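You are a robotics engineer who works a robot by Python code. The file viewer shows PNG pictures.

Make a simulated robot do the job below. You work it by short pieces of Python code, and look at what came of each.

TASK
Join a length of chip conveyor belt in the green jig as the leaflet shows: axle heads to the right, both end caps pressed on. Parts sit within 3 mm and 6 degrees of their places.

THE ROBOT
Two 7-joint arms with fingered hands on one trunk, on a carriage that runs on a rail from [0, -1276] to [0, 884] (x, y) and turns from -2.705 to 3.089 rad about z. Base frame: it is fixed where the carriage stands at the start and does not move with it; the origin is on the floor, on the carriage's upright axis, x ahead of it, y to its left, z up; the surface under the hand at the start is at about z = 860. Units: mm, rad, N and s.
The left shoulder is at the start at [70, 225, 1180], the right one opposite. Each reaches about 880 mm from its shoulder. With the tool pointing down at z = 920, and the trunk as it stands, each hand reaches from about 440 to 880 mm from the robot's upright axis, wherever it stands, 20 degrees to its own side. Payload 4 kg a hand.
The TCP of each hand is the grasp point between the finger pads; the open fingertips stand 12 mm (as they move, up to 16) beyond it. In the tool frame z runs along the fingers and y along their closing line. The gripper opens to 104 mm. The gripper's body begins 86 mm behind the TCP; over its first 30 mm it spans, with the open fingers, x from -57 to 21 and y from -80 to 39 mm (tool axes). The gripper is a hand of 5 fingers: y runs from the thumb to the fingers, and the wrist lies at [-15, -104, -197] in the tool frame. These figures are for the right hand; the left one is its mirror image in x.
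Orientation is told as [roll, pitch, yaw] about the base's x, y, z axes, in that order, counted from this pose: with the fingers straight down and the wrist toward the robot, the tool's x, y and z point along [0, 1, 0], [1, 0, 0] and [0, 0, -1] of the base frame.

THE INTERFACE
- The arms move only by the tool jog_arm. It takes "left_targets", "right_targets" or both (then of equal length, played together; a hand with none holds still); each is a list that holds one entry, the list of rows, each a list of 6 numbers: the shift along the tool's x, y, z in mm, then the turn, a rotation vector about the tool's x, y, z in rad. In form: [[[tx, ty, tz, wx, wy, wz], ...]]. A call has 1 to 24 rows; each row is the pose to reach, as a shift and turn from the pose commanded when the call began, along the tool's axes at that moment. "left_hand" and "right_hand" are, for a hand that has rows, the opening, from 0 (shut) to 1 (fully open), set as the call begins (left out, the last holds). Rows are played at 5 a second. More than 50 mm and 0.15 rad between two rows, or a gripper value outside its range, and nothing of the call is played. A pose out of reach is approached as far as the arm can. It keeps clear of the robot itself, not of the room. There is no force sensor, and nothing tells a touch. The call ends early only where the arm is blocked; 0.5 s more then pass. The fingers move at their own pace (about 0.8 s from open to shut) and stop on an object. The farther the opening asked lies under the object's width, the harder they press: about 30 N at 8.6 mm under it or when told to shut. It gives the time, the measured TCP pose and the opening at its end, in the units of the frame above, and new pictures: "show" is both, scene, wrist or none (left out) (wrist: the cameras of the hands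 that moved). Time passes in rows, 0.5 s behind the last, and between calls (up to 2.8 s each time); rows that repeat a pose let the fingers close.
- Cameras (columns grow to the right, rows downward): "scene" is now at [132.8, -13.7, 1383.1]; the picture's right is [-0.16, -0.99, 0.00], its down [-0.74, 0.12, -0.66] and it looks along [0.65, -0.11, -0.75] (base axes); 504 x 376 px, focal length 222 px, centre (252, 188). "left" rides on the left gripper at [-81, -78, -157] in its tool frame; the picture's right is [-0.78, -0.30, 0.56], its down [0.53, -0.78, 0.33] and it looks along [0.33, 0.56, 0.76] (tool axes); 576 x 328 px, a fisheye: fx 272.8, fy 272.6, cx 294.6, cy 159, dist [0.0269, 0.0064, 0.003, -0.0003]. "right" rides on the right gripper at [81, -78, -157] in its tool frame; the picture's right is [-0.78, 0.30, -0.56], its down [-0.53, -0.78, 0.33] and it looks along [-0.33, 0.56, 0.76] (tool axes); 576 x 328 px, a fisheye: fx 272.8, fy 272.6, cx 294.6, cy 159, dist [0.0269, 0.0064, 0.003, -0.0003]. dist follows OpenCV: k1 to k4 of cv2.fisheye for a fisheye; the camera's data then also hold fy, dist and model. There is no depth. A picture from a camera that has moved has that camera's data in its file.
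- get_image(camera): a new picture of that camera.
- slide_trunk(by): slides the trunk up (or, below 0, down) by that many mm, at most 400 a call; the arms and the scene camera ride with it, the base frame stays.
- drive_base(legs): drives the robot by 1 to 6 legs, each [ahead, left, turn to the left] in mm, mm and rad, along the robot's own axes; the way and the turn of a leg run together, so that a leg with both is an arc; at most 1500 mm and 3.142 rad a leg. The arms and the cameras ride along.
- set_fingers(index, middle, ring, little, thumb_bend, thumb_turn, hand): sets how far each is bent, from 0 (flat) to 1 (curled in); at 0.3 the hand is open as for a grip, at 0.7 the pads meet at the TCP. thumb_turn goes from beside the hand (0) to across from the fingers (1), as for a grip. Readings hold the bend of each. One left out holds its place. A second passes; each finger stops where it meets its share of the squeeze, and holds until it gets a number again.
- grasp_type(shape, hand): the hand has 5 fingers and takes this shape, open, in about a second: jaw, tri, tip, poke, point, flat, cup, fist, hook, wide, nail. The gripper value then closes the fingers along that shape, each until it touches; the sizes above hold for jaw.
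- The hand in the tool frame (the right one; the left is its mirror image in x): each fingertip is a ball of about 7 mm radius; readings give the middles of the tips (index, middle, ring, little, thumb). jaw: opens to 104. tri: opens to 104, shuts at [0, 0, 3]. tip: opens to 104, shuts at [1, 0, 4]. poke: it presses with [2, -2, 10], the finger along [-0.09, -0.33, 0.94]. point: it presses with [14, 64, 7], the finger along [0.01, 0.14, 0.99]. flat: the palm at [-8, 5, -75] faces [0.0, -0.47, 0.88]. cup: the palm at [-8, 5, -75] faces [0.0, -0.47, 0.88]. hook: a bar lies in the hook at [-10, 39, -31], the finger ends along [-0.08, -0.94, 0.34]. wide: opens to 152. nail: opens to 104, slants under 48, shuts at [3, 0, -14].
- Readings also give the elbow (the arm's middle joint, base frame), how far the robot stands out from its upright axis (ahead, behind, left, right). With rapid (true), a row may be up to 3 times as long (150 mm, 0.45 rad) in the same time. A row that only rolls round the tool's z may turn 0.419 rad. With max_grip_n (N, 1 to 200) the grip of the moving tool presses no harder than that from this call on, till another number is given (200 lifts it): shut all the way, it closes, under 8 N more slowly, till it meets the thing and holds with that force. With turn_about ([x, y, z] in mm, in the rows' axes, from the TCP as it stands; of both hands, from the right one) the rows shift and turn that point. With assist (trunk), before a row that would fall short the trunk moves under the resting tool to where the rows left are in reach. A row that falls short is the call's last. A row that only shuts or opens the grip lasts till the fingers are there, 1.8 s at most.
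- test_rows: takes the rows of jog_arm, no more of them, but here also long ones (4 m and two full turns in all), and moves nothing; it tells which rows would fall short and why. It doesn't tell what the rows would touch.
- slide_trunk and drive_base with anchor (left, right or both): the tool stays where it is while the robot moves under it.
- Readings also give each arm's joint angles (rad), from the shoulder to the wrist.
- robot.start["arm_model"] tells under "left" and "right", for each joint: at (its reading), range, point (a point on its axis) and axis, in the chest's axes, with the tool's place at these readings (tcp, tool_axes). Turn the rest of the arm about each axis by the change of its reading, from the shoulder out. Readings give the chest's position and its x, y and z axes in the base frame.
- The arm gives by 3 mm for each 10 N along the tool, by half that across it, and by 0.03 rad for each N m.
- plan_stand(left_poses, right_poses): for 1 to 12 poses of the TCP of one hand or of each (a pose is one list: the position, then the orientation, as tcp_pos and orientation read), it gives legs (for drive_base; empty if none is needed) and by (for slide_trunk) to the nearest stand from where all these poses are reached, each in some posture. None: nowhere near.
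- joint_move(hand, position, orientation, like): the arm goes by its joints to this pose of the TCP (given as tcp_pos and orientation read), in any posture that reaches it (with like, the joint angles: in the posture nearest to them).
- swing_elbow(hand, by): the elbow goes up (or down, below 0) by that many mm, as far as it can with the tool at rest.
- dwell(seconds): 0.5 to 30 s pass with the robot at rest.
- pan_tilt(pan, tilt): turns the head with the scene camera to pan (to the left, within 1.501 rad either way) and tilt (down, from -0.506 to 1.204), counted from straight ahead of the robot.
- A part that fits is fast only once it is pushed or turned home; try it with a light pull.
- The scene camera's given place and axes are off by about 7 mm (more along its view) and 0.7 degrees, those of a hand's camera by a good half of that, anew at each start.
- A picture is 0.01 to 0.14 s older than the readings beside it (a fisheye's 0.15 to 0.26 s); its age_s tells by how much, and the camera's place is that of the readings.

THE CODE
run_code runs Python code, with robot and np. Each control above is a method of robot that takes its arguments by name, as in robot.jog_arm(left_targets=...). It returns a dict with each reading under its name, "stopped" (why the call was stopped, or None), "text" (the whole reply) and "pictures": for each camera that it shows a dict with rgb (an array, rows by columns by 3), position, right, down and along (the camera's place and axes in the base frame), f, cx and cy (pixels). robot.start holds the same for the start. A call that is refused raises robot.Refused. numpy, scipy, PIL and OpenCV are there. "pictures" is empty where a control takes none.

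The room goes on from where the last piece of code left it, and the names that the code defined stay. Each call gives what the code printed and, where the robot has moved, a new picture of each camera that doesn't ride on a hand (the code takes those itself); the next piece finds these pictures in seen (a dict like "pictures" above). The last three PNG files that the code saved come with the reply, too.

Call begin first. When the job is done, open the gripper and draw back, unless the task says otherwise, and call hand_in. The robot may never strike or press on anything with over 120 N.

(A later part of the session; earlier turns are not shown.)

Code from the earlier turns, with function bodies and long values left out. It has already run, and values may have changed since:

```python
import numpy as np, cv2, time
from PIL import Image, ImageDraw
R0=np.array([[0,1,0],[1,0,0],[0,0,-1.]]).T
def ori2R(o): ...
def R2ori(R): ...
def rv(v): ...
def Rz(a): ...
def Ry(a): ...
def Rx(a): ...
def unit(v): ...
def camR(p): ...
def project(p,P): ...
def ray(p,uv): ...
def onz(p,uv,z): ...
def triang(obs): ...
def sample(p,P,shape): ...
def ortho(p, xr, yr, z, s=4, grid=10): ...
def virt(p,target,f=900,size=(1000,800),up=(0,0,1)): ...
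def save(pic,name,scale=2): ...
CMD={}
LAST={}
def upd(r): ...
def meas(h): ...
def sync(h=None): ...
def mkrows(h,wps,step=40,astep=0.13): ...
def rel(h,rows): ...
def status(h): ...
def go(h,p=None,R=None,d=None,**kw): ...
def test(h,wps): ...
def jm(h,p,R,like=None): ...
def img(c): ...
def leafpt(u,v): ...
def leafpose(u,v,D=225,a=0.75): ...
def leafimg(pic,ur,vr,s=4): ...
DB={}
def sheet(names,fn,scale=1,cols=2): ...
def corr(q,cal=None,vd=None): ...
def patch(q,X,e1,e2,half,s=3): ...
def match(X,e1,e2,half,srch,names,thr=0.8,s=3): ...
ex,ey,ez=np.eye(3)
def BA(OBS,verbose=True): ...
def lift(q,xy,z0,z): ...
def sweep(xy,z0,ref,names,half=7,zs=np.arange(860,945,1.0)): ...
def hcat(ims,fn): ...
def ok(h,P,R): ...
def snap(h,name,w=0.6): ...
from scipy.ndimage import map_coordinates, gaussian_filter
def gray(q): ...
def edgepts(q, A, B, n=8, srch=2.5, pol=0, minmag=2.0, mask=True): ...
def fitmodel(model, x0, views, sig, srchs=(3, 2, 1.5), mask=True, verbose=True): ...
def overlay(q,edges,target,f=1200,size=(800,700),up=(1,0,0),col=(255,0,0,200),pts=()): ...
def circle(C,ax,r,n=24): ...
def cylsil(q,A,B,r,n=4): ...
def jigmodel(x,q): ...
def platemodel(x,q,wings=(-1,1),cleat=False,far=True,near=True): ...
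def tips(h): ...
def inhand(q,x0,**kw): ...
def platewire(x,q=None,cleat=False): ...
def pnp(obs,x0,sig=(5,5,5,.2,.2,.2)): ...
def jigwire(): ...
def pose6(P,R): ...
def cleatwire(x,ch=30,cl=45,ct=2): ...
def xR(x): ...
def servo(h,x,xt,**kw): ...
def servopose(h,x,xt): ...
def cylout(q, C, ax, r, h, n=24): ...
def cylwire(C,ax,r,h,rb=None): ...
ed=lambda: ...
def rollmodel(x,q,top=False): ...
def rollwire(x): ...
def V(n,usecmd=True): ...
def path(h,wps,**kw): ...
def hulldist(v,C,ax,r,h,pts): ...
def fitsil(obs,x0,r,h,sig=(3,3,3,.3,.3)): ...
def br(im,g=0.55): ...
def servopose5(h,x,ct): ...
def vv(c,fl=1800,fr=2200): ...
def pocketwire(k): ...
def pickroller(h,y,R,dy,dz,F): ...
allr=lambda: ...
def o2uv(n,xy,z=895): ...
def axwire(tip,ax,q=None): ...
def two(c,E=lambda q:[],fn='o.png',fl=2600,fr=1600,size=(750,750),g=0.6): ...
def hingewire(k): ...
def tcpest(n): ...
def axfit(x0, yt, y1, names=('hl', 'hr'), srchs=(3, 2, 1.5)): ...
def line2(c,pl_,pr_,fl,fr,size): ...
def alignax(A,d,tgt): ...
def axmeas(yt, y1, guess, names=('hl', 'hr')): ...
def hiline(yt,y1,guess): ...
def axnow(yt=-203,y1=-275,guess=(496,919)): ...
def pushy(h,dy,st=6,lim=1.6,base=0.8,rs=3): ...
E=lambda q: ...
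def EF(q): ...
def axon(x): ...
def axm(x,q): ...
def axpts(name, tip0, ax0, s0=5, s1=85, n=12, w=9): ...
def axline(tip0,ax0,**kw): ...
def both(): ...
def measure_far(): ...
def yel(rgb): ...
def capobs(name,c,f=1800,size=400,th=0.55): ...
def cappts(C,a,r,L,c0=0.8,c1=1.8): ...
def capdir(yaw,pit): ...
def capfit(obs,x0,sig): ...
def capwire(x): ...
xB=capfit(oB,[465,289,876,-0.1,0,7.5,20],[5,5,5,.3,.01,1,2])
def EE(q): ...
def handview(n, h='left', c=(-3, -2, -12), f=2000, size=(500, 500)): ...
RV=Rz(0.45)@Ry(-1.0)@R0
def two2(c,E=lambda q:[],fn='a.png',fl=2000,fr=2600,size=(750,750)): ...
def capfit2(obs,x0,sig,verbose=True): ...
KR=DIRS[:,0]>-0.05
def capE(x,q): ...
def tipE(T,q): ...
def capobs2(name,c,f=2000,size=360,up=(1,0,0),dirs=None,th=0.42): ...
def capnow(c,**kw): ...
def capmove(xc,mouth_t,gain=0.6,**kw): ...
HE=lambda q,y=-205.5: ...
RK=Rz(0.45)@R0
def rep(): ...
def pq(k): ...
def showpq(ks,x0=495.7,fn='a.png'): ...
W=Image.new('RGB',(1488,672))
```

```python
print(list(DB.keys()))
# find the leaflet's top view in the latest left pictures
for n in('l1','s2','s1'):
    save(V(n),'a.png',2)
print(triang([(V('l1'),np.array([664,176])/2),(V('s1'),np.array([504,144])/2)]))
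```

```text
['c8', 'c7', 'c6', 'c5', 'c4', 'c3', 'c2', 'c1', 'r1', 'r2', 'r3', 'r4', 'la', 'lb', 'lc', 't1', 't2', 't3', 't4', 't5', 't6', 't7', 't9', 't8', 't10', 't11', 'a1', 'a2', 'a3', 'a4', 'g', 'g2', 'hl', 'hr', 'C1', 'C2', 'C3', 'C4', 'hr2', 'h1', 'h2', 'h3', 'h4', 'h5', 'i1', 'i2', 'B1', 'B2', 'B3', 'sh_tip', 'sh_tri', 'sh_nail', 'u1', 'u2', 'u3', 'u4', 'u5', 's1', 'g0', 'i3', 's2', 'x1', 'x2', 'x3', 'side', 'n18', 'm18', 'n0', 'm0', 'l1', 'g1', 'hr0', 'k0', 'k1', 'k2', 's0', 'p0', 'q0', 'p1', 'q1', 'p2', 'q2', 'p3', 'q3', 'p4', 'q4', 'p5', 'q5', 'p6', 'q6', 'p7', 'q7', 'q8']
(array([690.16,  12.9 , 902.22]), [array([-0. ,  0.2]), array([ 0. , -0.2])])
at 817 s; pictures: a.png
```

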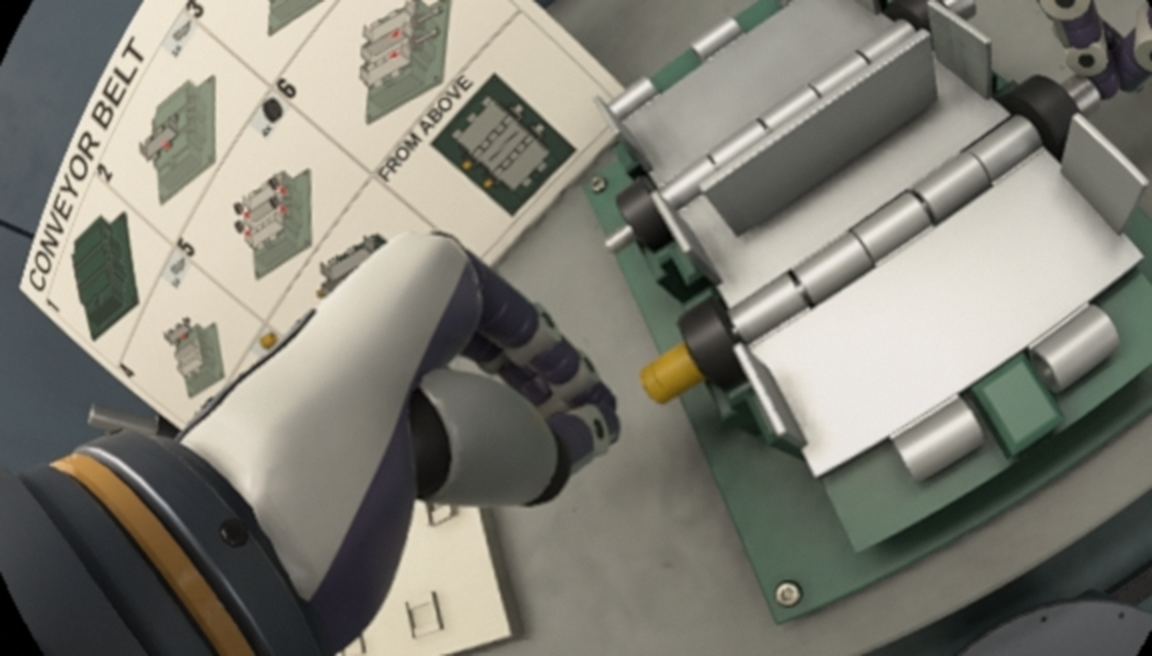

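```python
TF=np.array([690.2,12.9,902.2]); L_=[]
for n in DB:
    try: q=V(n)
    except Exception as e: continue
    uv=project(q,TF)[0]; 
    if 15<uv[0]<560 and 15<uv[1]<312: L_.append((round(np.linalg.norm(q['position']-TF)),n,q.get('h'),np.round(uv).tolist()))
L_.sort(); print(L_[:14])
ims=[br(Image.fromarray(virt(V(n),TF,f=6*D,size=(500,500))['rgb'])) for D,n,_,_ in L_[:6]]
W=Image.new('RGB',(1500,1000))
for i,im in enumerate(ims): W.paste(im,(500*(i%3),500*(i//3)))
W.save('a.png')
```

```text
[(258, 'lb', 'left', [518.0, 161.0]), (271, 'la', 'left', [500.0, 261.0]), (295, 'r2', 'right', [49.0, 94.0]), (300, 'u3', 'left', [527.0, 19.0]), (317, 't9', 'left', [295.0, 145.0]), (325, 'B3', 'right', [231.0, 53.0]), (331, 't10', 'left', [320.0, 164.0]), (332, 't11', 'left', [376.0, 175.0]), (336, 'hl', 'left', [233.0, 78.0]), (336, 'k0', 'left', [233.0, 78.0]), (338, 'k1', 'left', [232.0, 80.0]), (338, 'k2', 'left', [229.0, 81.0]), (341, 's1', 'left', [252.0, 72.0]), (341, 't7', 'left', [305.0, 112.0])]
at 817 s; pictures: a.png
```

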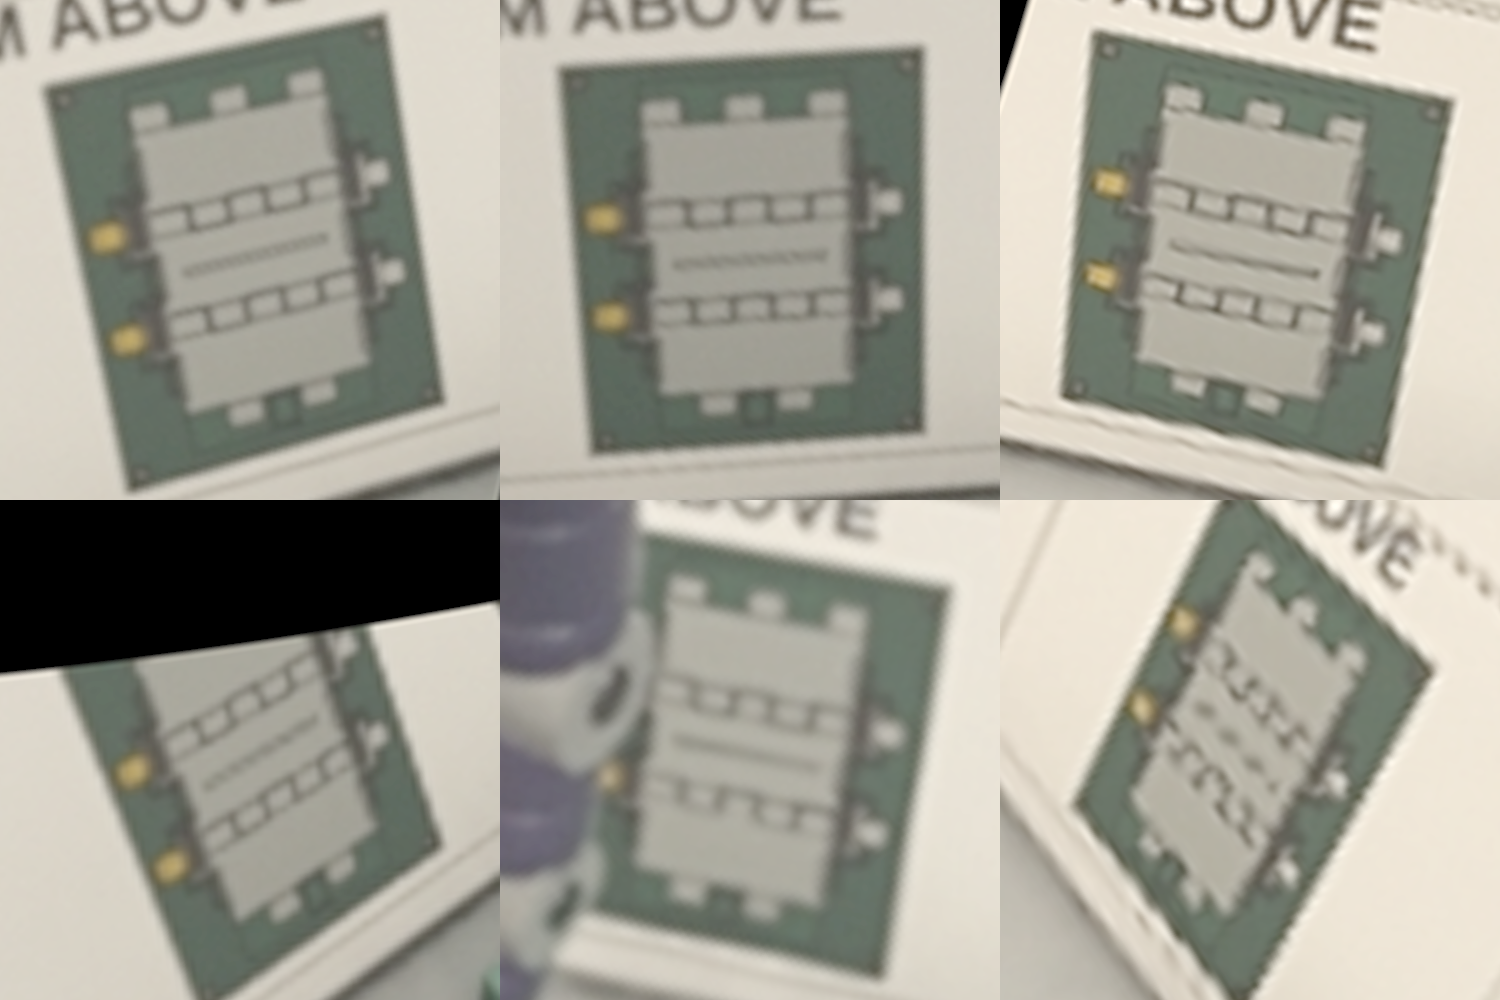

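```python
from scipy.optimize import minimize
cor={'lb':[(44,88),(385,13),(446,404),(127,493)],'la':[(57,68),(425,45),(425,433),(90,455)],'r2':[(93,30),(456,99),(384,470),(58,396)]}
S=5; Wd,Hd=209.6,252; M=12
outs=[]
for D,n,_,_ in L_[:3]:
    v=virt(V(n),TF,f=6*D,size=(500,500)); G=v['rgb'].astype(float).mean(2); c=np.array(cor[n],float)
    lines=[]
    for i in range(4):
        a,b=c[i],c[(i+1)%4]; t=unit(b-a); nn=np.array([-t[1],t[0]]); pts=[]
        for s in np.linspace(0.1,0.9,30):
            p=a+(b-a)*s; o=np.arange(-9,9.01,.25); pr=map_coordinates(G,[p[1]+o*nn[1],p[0]+o*nn[0]],order=1,mode='nearest')
            k=np.argmin(np.gradient(gaussian_filter(pr,4))); pts.append(p+o[k]*nn)
        pts=np.array(pts); m=pts.mean(0); u,s_,vt=np.linalg.svd(pts-m); lines.append((vt[1],vt[1]@m))
    c2=np.array([np.linalg.solve([lines[i-1][0],lines[i][0]],[lines[i-1][1],lines[i][1]]) for i in range(4)])
    dst=(np.array([(0,0),(Wd,0),(Wd,Hd),(0,Hd)])+M)*S
    Hm=cv2.getPerspectiveTransform(c2.astype(np.float32),dst.astype(np.float32))
    outs.append(cv2.warpPerspective(v['rgb'],Hm,(int((Wd+2*M)*S),int((Hd+2*M)*S)),flags=cv2.INTER_CUBIC).astype(float))
avg=np.mean(outs,0); im=Image.fromarray(np.clip(avg*1.15,0,255).astype(np.uint8)); dr=ImageDraw.Draw(im,'RGBA')
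for y in range(-10,-230,-10):
    u=(-11.4-y+M)*S; dr.line([(u,0),(u,im.height)],fill=(255,255,0,40)); dr.text((u+2,2),str(y),fill=(255,0,0,255)); dr.text((u+2,640),str(y),fill=(255,0,0,255))
im.save('a.png')
for o in outs:
    yl=np.clip(o[...,0]-o[...,2]-35,0,None); yl[:,400:]=0; yl[:,:M*S+10]=0; yl[:300]=0; yl[1100:]=0
    print('cap centre y',-11.4-((yl.sum(0)@np.arange(yl.shape[1]))/yl.sum()/S-M))
```

```text
cap centre y -30.765923029988024
cap centre y -30.83338280267541
cap centre y -31.280496955641368
at 817 s; pictures: a.png
```

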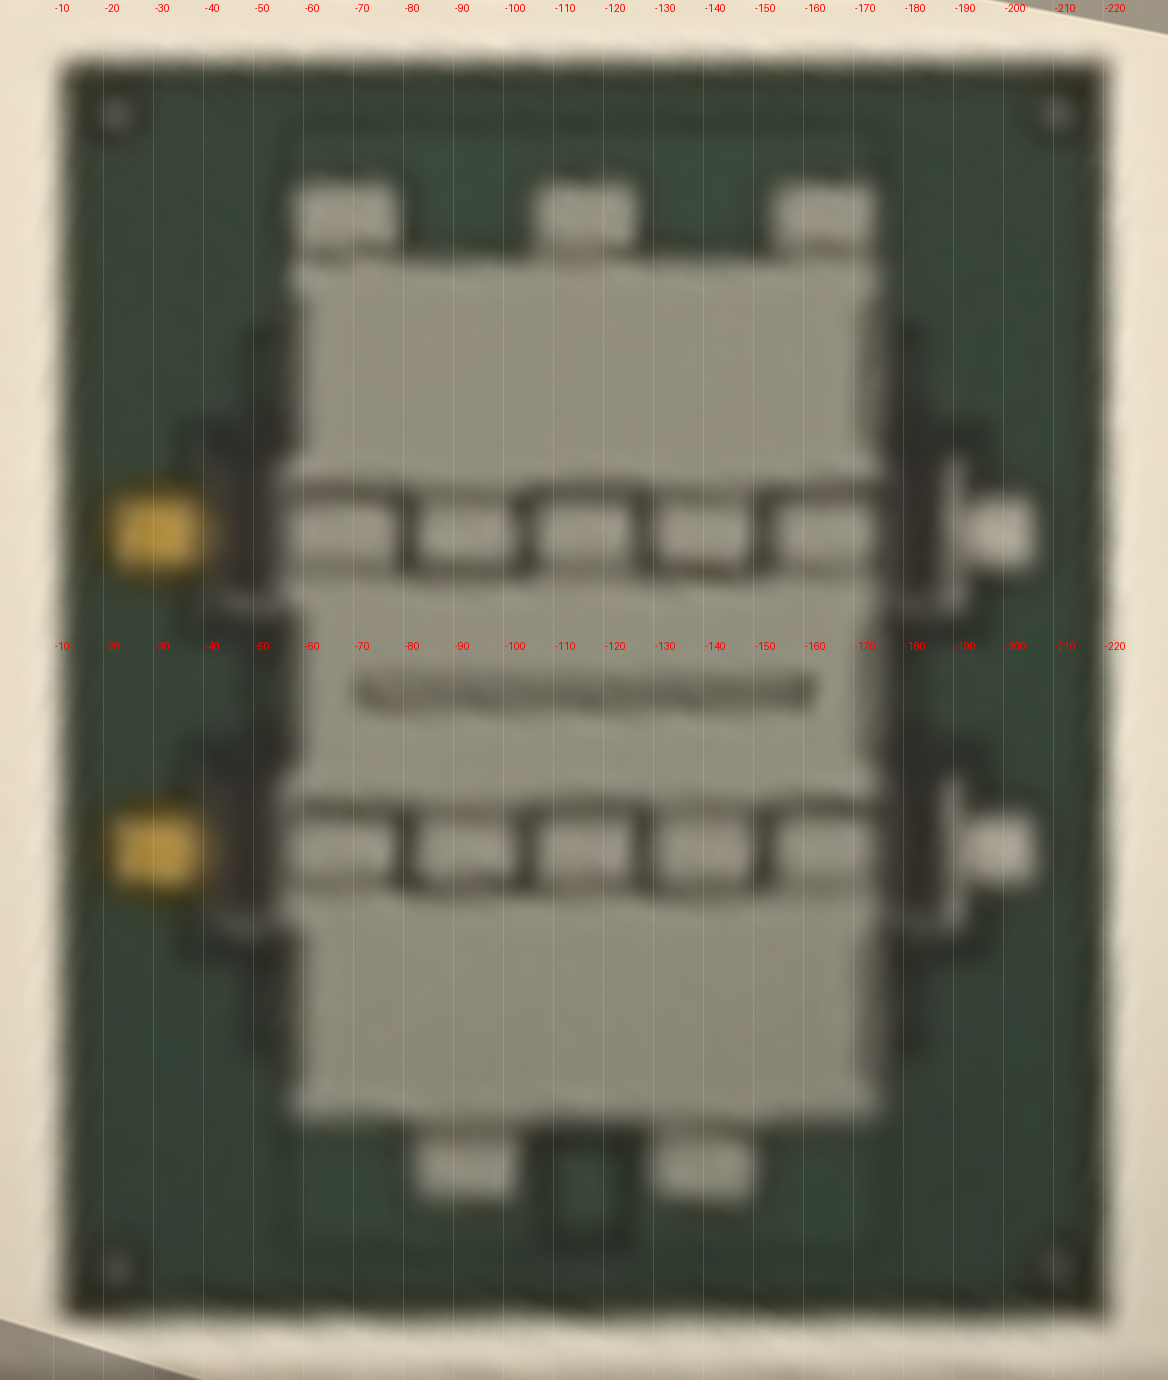

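```python
go('left',d=(0,0,0),grip=0.3,max_grip_n=200)
upd(robot.grasp_type(shape='nail',hand='left'))
go('left',d=(0,0,0),grip=0.27); upd(robot.dwell(seconds=0.6)); print(LAST['left_fingertips'])
go('left',(497.5,5,907),R0,step=15,quiet=True)
go('left',(497.5,-21.5,907),R0,step=7)
go('left',d=(0,0,0),grip=0.0,max_grip_n=5); upd(robot.dwell(seconds=0.6)); print(LAST['left_finger_gap'],LAST['left_fingertips'])
pq('a')
go('left',d=(0,3,0),step=1,quiet=True); pq('b')
go('left',d=(0,3,0),step=1,quiet=True); pq('c')
showpq(['a','b','c'])
```

```text
left t=820.9 tcp [492.5  35.3 936.3] err [-1.1  0.3  1.3] rerr [-0.001, 0.004, -0.001] gap 30.0 stop None
left t=823.8 tcp [492.5  35.3 936.3] err [-1.1  0.3  1.3] rerr [-0.001, 0.004, -0.001] gap 26.7 stop None
[[-2.3, 21.1, -13.6], [8.5, -3.6, -47.2], [24.9, -6.7, -55.4], [36.1, -8.0, -61.8], [-2.0, -22.0, -15.8]]
left t=826.6 tcp [497.6 -21.4 908.3] err [0.1 0.1 1.3] rerr [-0.001, 0.004, 0.001] gap 27.6 stop None
left t=828.4 tcp [497.1 -21.  908.2] err [-0.4  0.5  1.2] rerr [-0.001, 0.004, -0.001] gap 9.2 stop None
8.7 [[-2.5, 10.7, -13.4], [8.6, -2.6, -56.1], [24.2, -5.4, -64.3], [35.7, -7.0, -68.4], [-3.2, -14.3, -14.4]]
l y-21.5 err [-0.4, 0.5, 1.3] idx [-2.5, 10.7, -13.4] th [-3.2, -14.3, -14.4] | r y-223.5 err [-0.9, 0.4, 2.0] idx [8.3, 2.2, 4.6] th [-1.3, -4.9, 3.0]
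l y-18.5 err [-1.2, -0.5, 1.2] idx [-2.5, 10.7, -13.4] th [-3.2, -14.3, -14.4] | r y-223.5 err [-0.7, 0.1, 1.9] idx [8.3, 2.2, 4.6] th [-1.3, -4.9, 3.0]
l y-15.5 err [0.0, -2.3, 1.9] idx [-4.2, 9.7, -12.7] th [-3.9, -13.7, -15.1] | r y-223.5 err [-1.0, -1.1, 1.6] idx [8.3, 2.2, 4.6] th [-1.3, -4.9, 3.0]
at 833 s; pictures: scene, a.png
```

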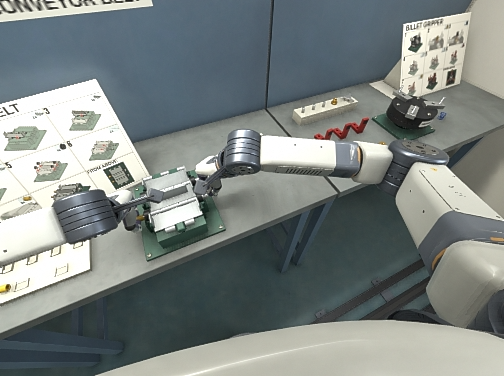

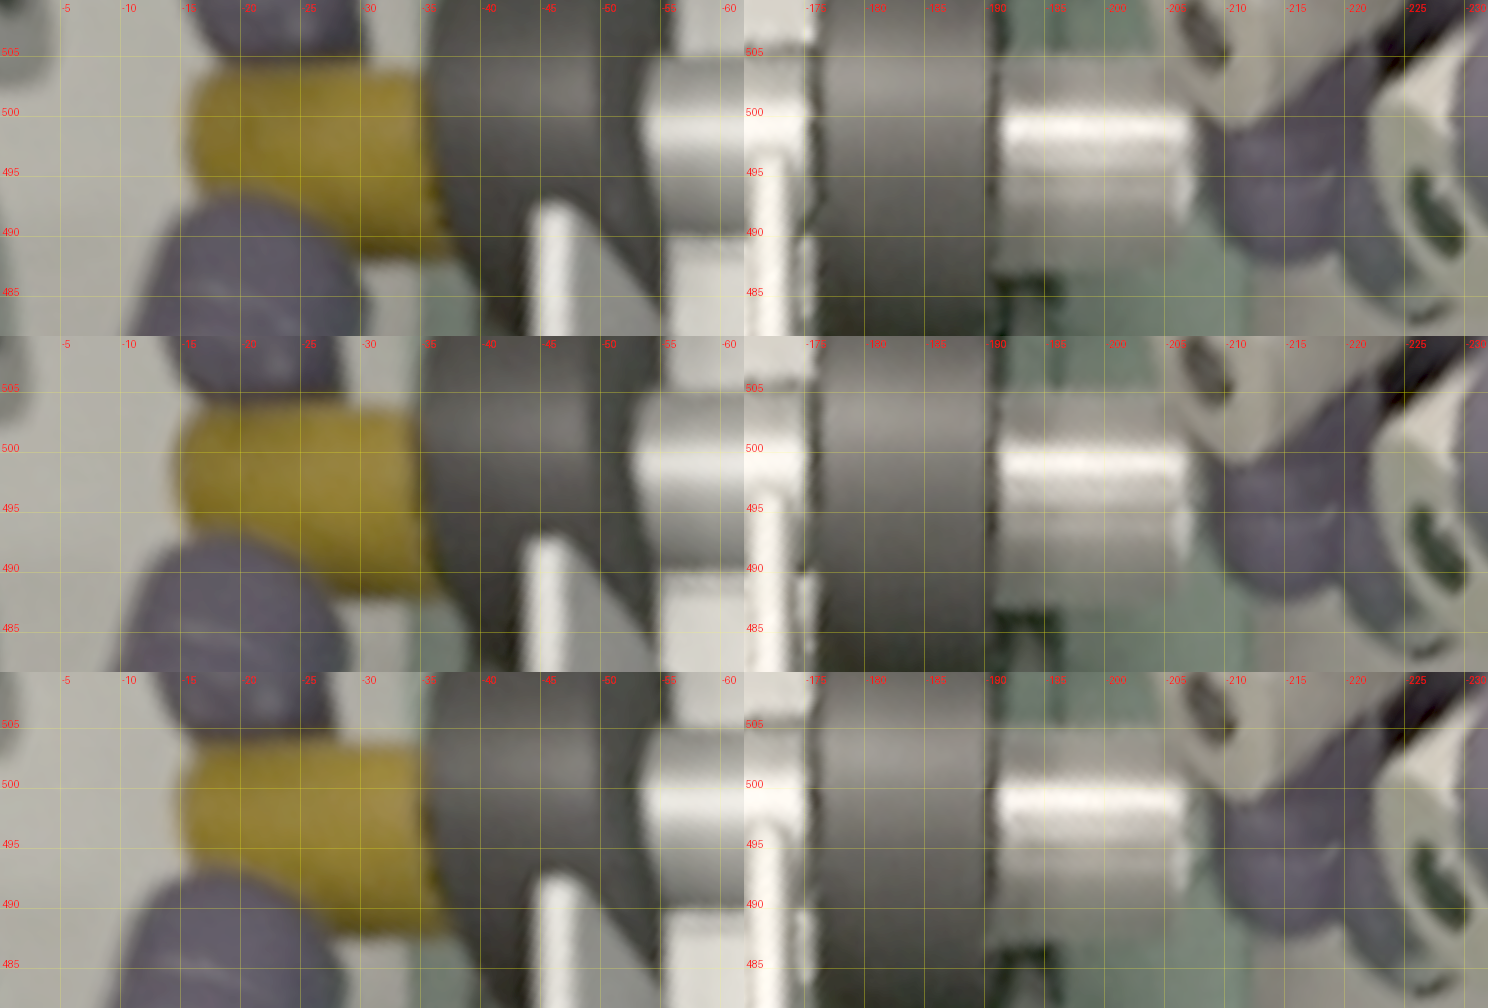

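```python
go('left',d=(0,-5,0),step=1.7,quiet=True)
go('left',d=(0,0,0),grip=0.26); upd(robot.dwell(seconds=0.5))
go('left',d=(0,30,0),step=10,quiet=True)
go('right',d=(0,-25,0),step=10,quiet=True)
path('right',[((490,-290,1005),RV)],step=30,quiet=True)
RCB=Rz(-0.129)@R0
PCB=np.array([467.0,285.9,0])+4.8*(Rz(-0.129)@ey)+np.array([0.5,-0.3,866.5])
path('left',[((496,100,925),R0),(np.r_[PCB[:2],915],RCB)],step=30)
go('left',PCB+[0,0,14],RCB,step=14); snap('left','c5')
go('left',PCB+[0,0,4],RCB,step=5)
go('left',PCB,RCB,step=2); snap('left','c6')
T=tips('left'); print(np.round(T[[0,4]],1))
xB2=xB.copy(); xB2[2]=879.3; xB2[5]=7.5; xB2[6]=20.3
def EE(q): return capwire(xB2)+sum([circle(T[i],q['position']-T[i],7) for i in(0,4)],[])
hcat([br(overlay(V('c5'),capwire(xB2),xB2[:3],f=2000,size=(700,700))),br(overlay(V('c6'),EE(V('c6')),xB2[:3],f=2000,size=(700,700)))],'a.png')
```

```text
left t=836.8 tcp [496.  -19.7 908.4] err [-1.5  0.8  1.4] rerr [-0.001, 0.004, -0.001] gap 27.4 stop None
left t=844.8 tcp [468.6 290.3 915.8] err [ 0.48 -0.06  0.8 ] rerr [0.004, -0.002, 0.0] gap 27.2 stop None
left t=846.5 tcp [467.6 291.6 882.1] err [-0.52  1.24  1.6 ] rerr [0.002, -0.003, 0.002] gap 27.2 stop None
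left t=848.0 tcp [466.9 291.4 871.9] err [-1.22  1.04  1.4 ] rerr [0.002, -0.003, 0.002] gap 27.2 stop None
left t=848.6 tcp [467.2 291.  868. ] err [-0.92  0.64  1.5 ] rerr [0.003, -0.0, -0.001] gap 27.2 stop None
[[487.  286.5 881.8]
 [445.8 291.5 883.4]]
at 849 s; pictures: scene, a.png
```

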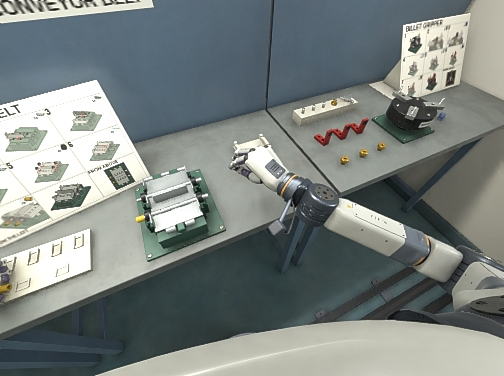

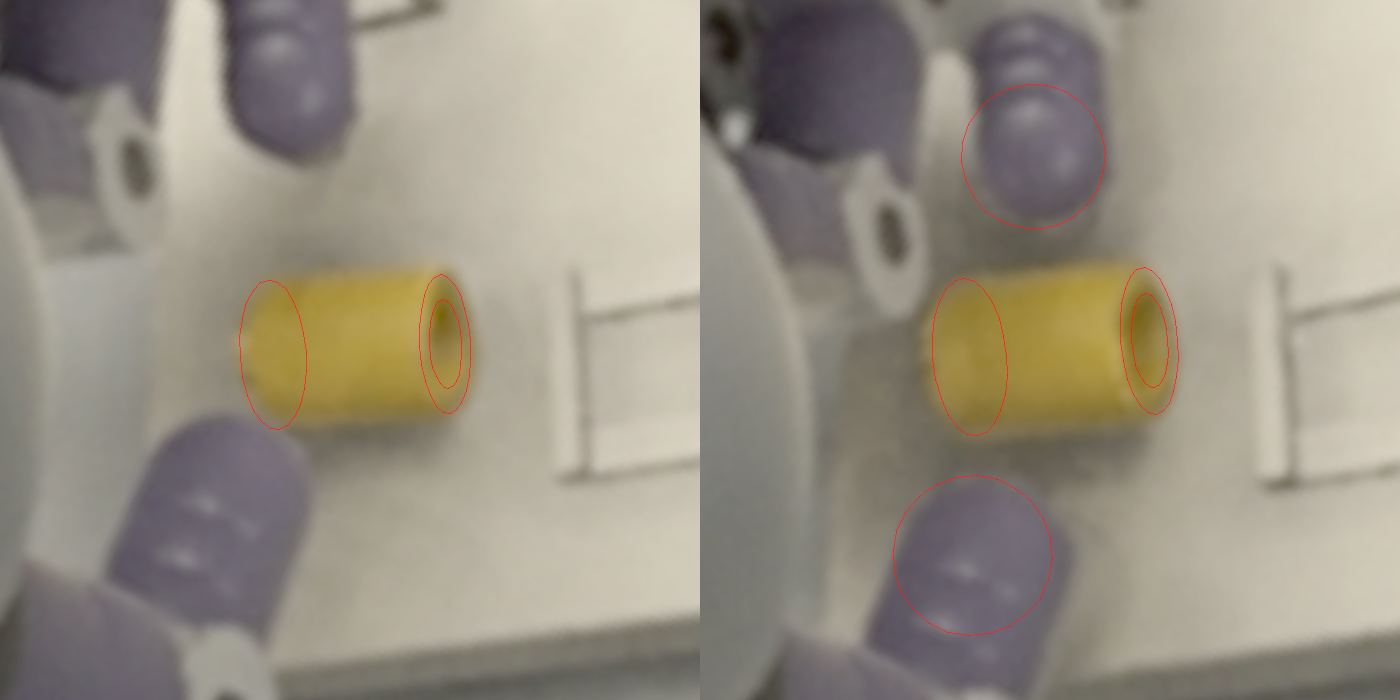

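```python
go('left',d=(0,0,0),grip=0.0,max_grip_n=4); upd(robot.dwell(seconds=0.5)); print(LAST['left_finger_gap'],LAST['left_fingertips'])
snap('left','g0',w=0.5)
go('left',d=(0,0,6),step=3); snap('left','g1',w=0.5); print(LAST['left_finger_gap'],LAST['left_fingertips'])
snap('left','g2',w=2); print(LAST['left_finger_gap'],LAST['left_fingertips'])
hcat([br(handview(n)) for n in('g0','g1','g2')],'a.png')
```

```text
left t=852.6 tcp [467.  291.1 868.1] err [-1.12  0.74  1.6 ] rerr [0.004, 0.0, 0.003] gap 9.9 stop None
9.1 [[-3.6, 10.7, -12.9], [8.0, -3.4, -54.1], [25.1, -5.8, -60.6], [36.0, -7.2, -66.3], [-1.3, -13.7, -14.4]]
left t=854.5 tcp [465.9 290.4 873.7] err [-2.22  0.04  1.2 ] rerr [0.004, -0.002, 0.002] gap 9.1 stop None
9.1 [[-3.6, 10.7, -12.9], [7.3, -2.6, -54.8], [25.1, -6.2, -61.7], [35.7, -7.8, -67.6], [-3.1, -13.9, -14.5]]
9.1 [[-3.6, 10.7, -12.9], [7.3, -2.6, -54.8], [25.1, -6.2, -61.7], [35.7, -7.8, -67.6], [-3.1, -13.9, -14.5]]
at 857 s; pictures: scene, a.png
```

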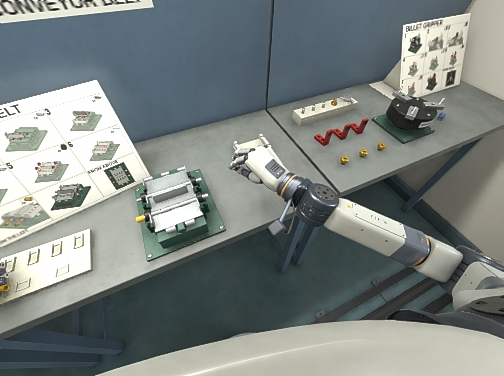

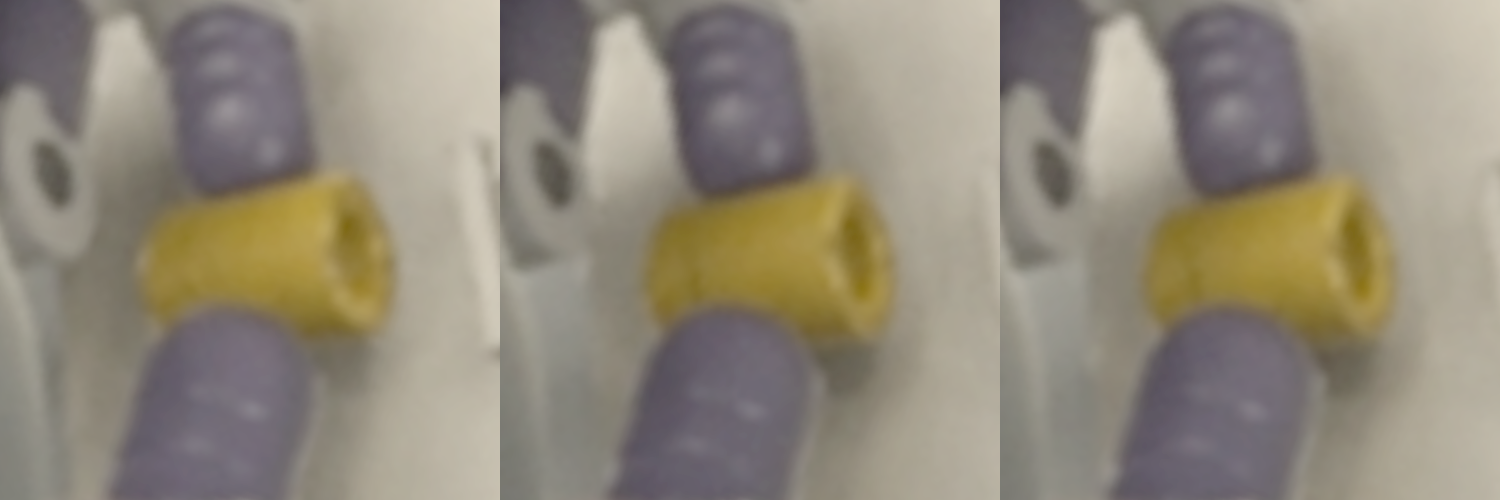

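```python
path('left',[(CMD['left'][0]+[0,0,45],RCB),((520,120,928),R0),((559.6,12,928),R0)],step=25)
PV2=np.array([470,-158,1000.])
go('right',PV2,RV,step=30)
both()
cg=meas('left')[0]+R0@np.array([-4,-1.7,-12])
xc=capnow(cg,th=0.38)
TFAR=np.array([559.3,-25.5,918.3])
two2((559.5,-8,928),E=lambda q:capE(xc,q)+tipE(TFAR,q),fr=3000)
```

```text
left t=862.7 tcp [558.5  14.  930. ] err [-1.1  2.   2. ] rerr [0.005, -0.003, -0.003] gap 9.0 stop None
right t=864.3 tcp [ 469.1 -156.3 1001.4] err [-0.9  1.7  1.4] rerr [0.002, 0.0, -0.004] gap 0.0 stop None
cap [557.674, 8.953, 939.352, -0.031, 0.128, 7.135, 20.238] rms mm 0.53 mouth [557.4  -1.1 938.1]
at 865 s; pictures: scene, a.png
```

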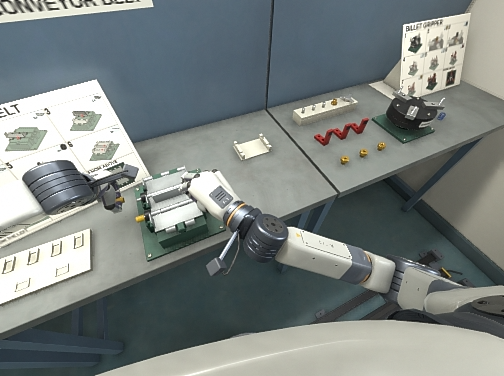

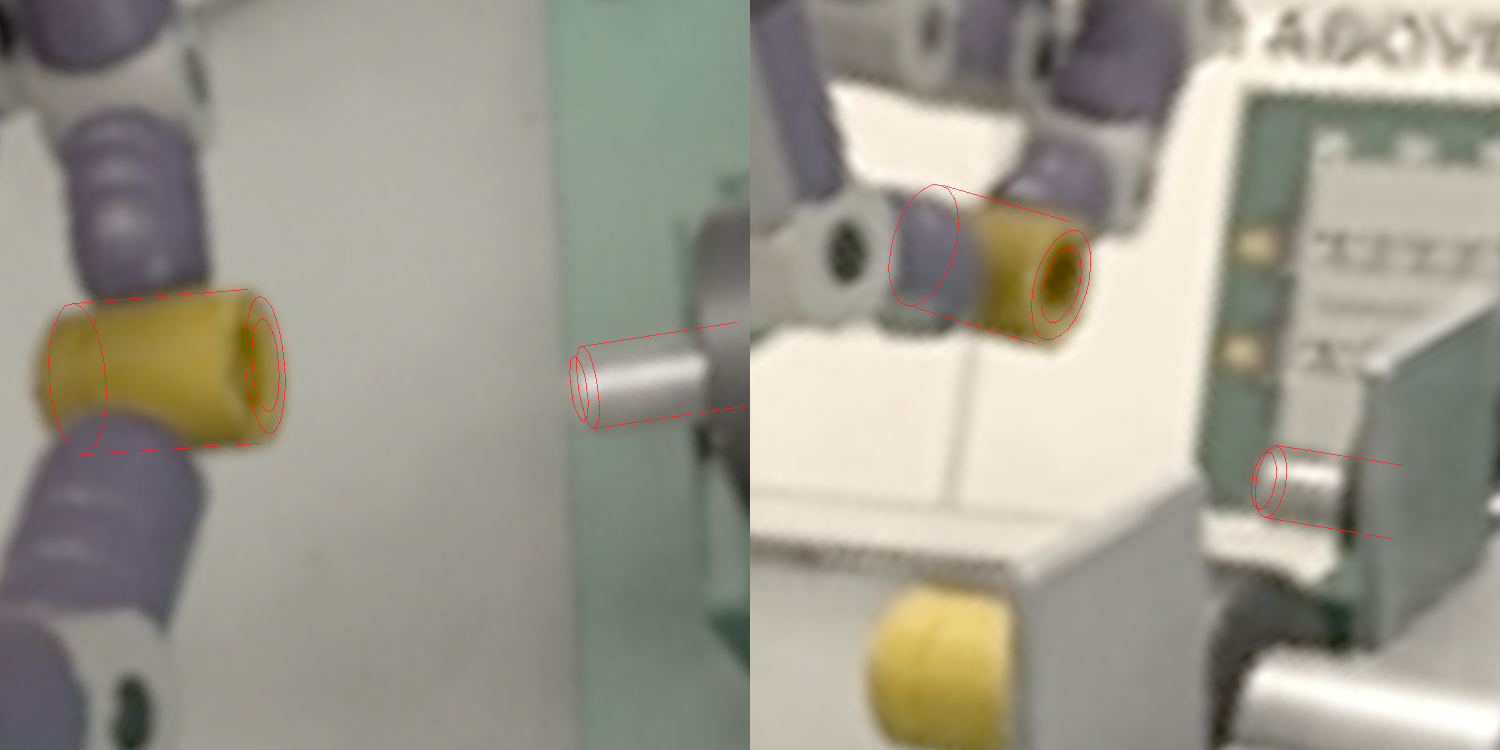

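```python
cg=capmove(xc,(559.3,-20.5,918.2),gain=0.2,step=7)
both()
o=[capobs2('hl',cg,th=0.38),capobs2('hr',cg,f=3000,size=200,up=(0,0,1),dirs=KR,th=0.38)]
xc=capfit2(o,[cg[0],cg[1],cg[2],0,0,7.3,20.0],[5,5,5,.03,.03,.3,.5])
two2((559.5,-20,919),E=lambda q:capE(xc,q)+tipE(TFAR,q),fl=3000,fr=4500)
two2((559.5,-20,919),fl=3000,fr=4500,fn='b.png')
```

```text
left t=868.5 tcp [559.9  -6.3 908.4] err [-1.55  1.37  0.6 ] rerr [-0.001, -0.003, -0.001] gap 9.0 stop None
cap [559.274, -10.444, 918.912, -0.046, 0.007, 7.094, 19.75] rms mm 0.62 mouth [558.8 -20.3 918.8]
at 869 s; pictures: scene, a.png, b.png
```

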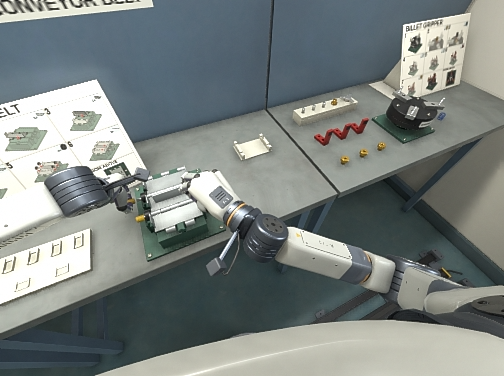

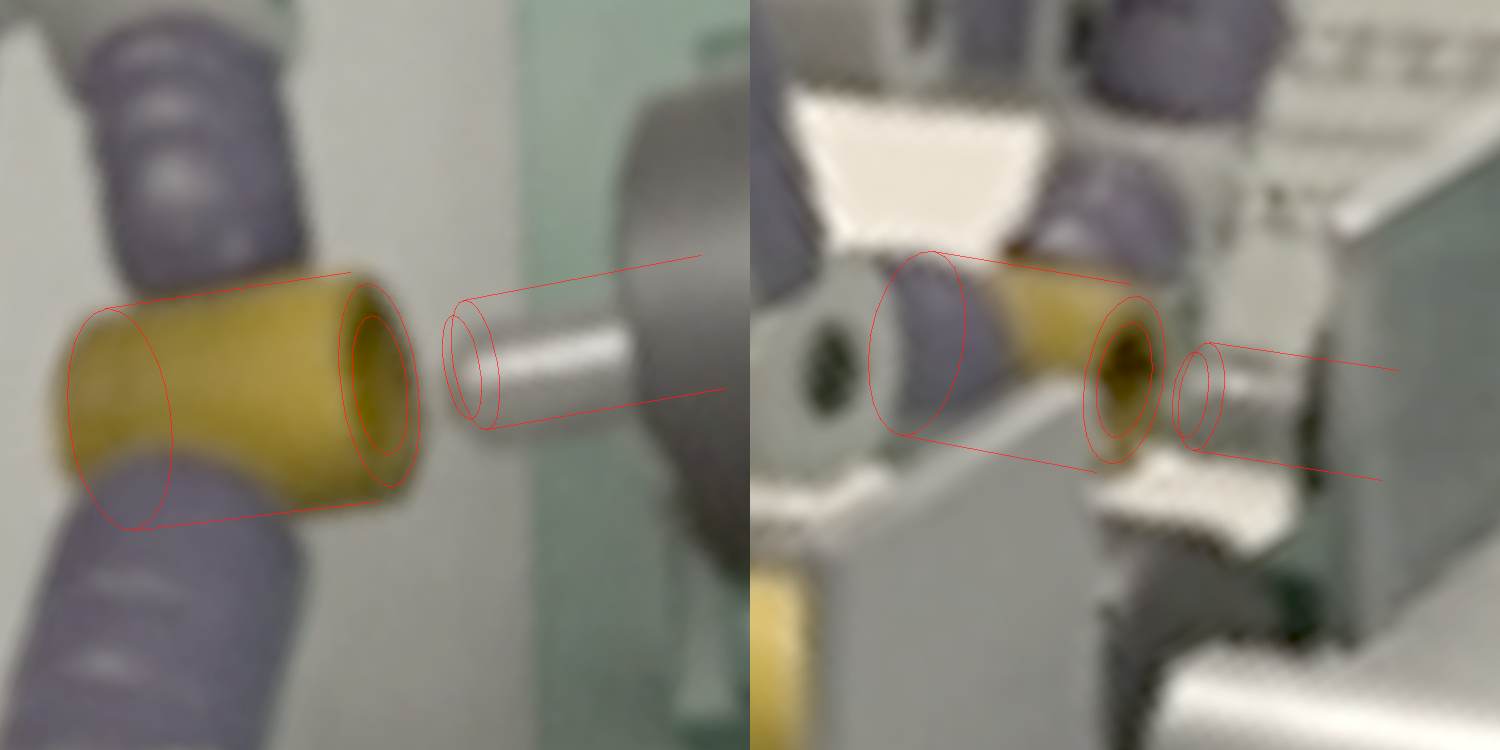

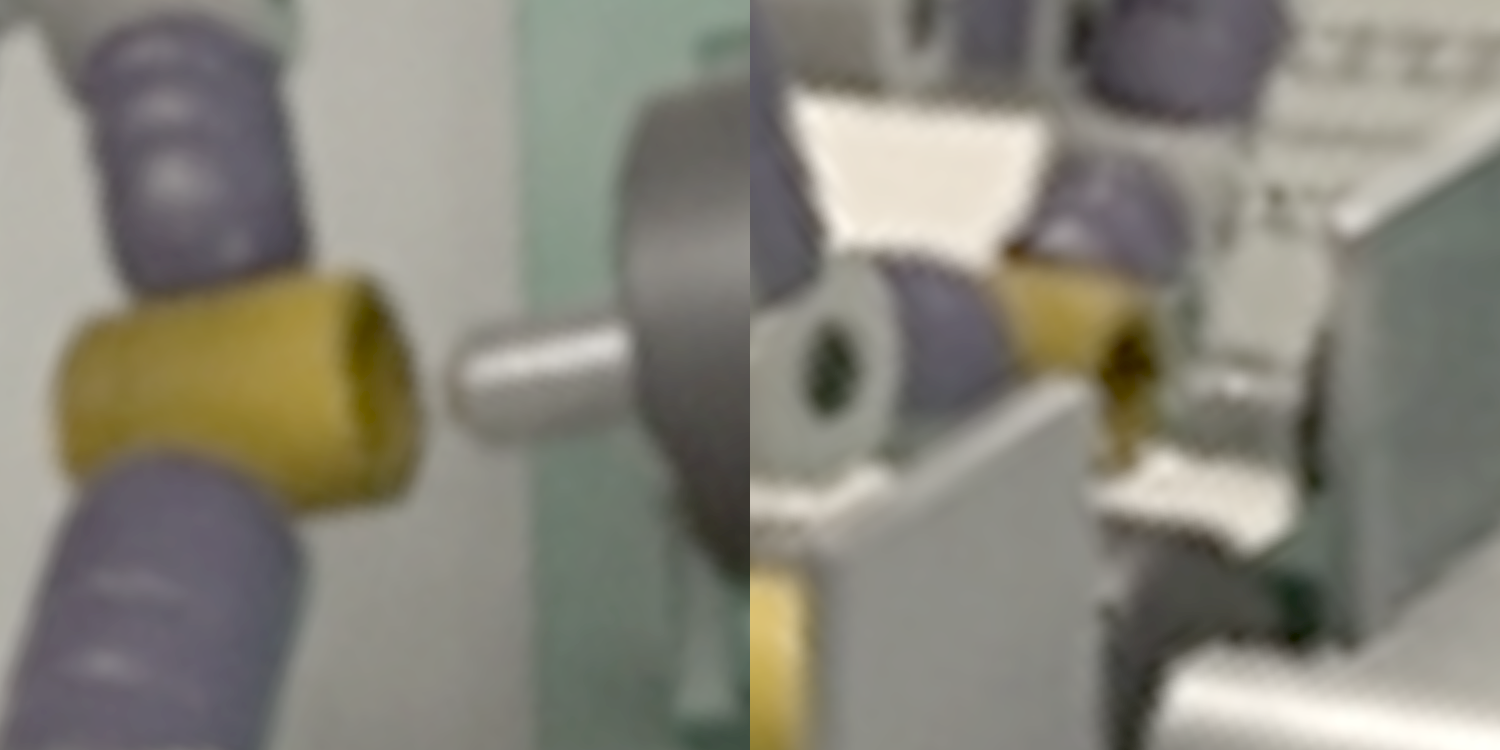

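```python
path('right',[((490,-290,1005),RV),((561.3,-262,950),RK),((561.3,-240,920.2),RK)],step=30)
go('right',(561.3,-224.3,920.2),step=3)
go('left',d=(-0.3,-3,-0.6),step=3,quiet=True); pq('a')
ks=['a']
for i,dy in enumerate((-5,-3,-3)):
    go('left',d=(0,dy,0),step=1.5,quiet=True); pq('b%d'%i); ks.append('b%d'%i)
showpq(ks,x0=559)
hcat([br(handview('p'+k,size=(400,500),f=2000)) for k in ks],'b.png')
```

```text
right t=874.7 tcp [ 559.5 -239.8  920.7] err [-1.8  0.2  0.5] rerr [-0.004, 0.001, -0.006] gap 0.0 stop None
right t=876.4 tcp [ 560.9 -224.2  922.1] err [-0.4  0.1  1.9] rerr [-0.002, 0.001, -0.006] gap 0.0 stop None
l y-10.7 err [-0.8, 0.6, 1.7] idx [-4.4, 11.5, -12.8] th [-3.0, -13.7, -15.3] | r y-224.3 err [-0.3, -0.1, 2.0] idx [8.3, 2.2, 4.6] th [-1.3, -4.9, 3.0]
l y-15.7 err [-0.8, -0.9, 0.9] idx [-4.4, 11.5, -12.8] th [-2.4, -13.8, -15.3] | r y-224.3 err [-0.3, 0.0, 2.0] idx [8.3, 2.2, 4.6] th [-1.3, -4.9, 3.0]
l y-18.7 err [-0.8, -0.4, 2.0] idx [-4.4, 11.5, -12.8] th [-3.4, -15.1, -14.8] | r y-224.3 err [-0.3, 0.0, 2.0] idx [8.3, 2.2, 4.6] th [-1.3, -4.9, 3.0]
l y-21.7 err [-1.4, 0.7, 1.2] idx [-4.4, 11.5, -12.8] th [-2.0, -13.5, -14.8] | r y-224.3 err [-0.3, 0.0, 2.0] idx [8.3, 2.2, 4.6] th [-1.3, -4.9, 3.0]
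at 882 s; pictures: scene, a.png, b.png
```

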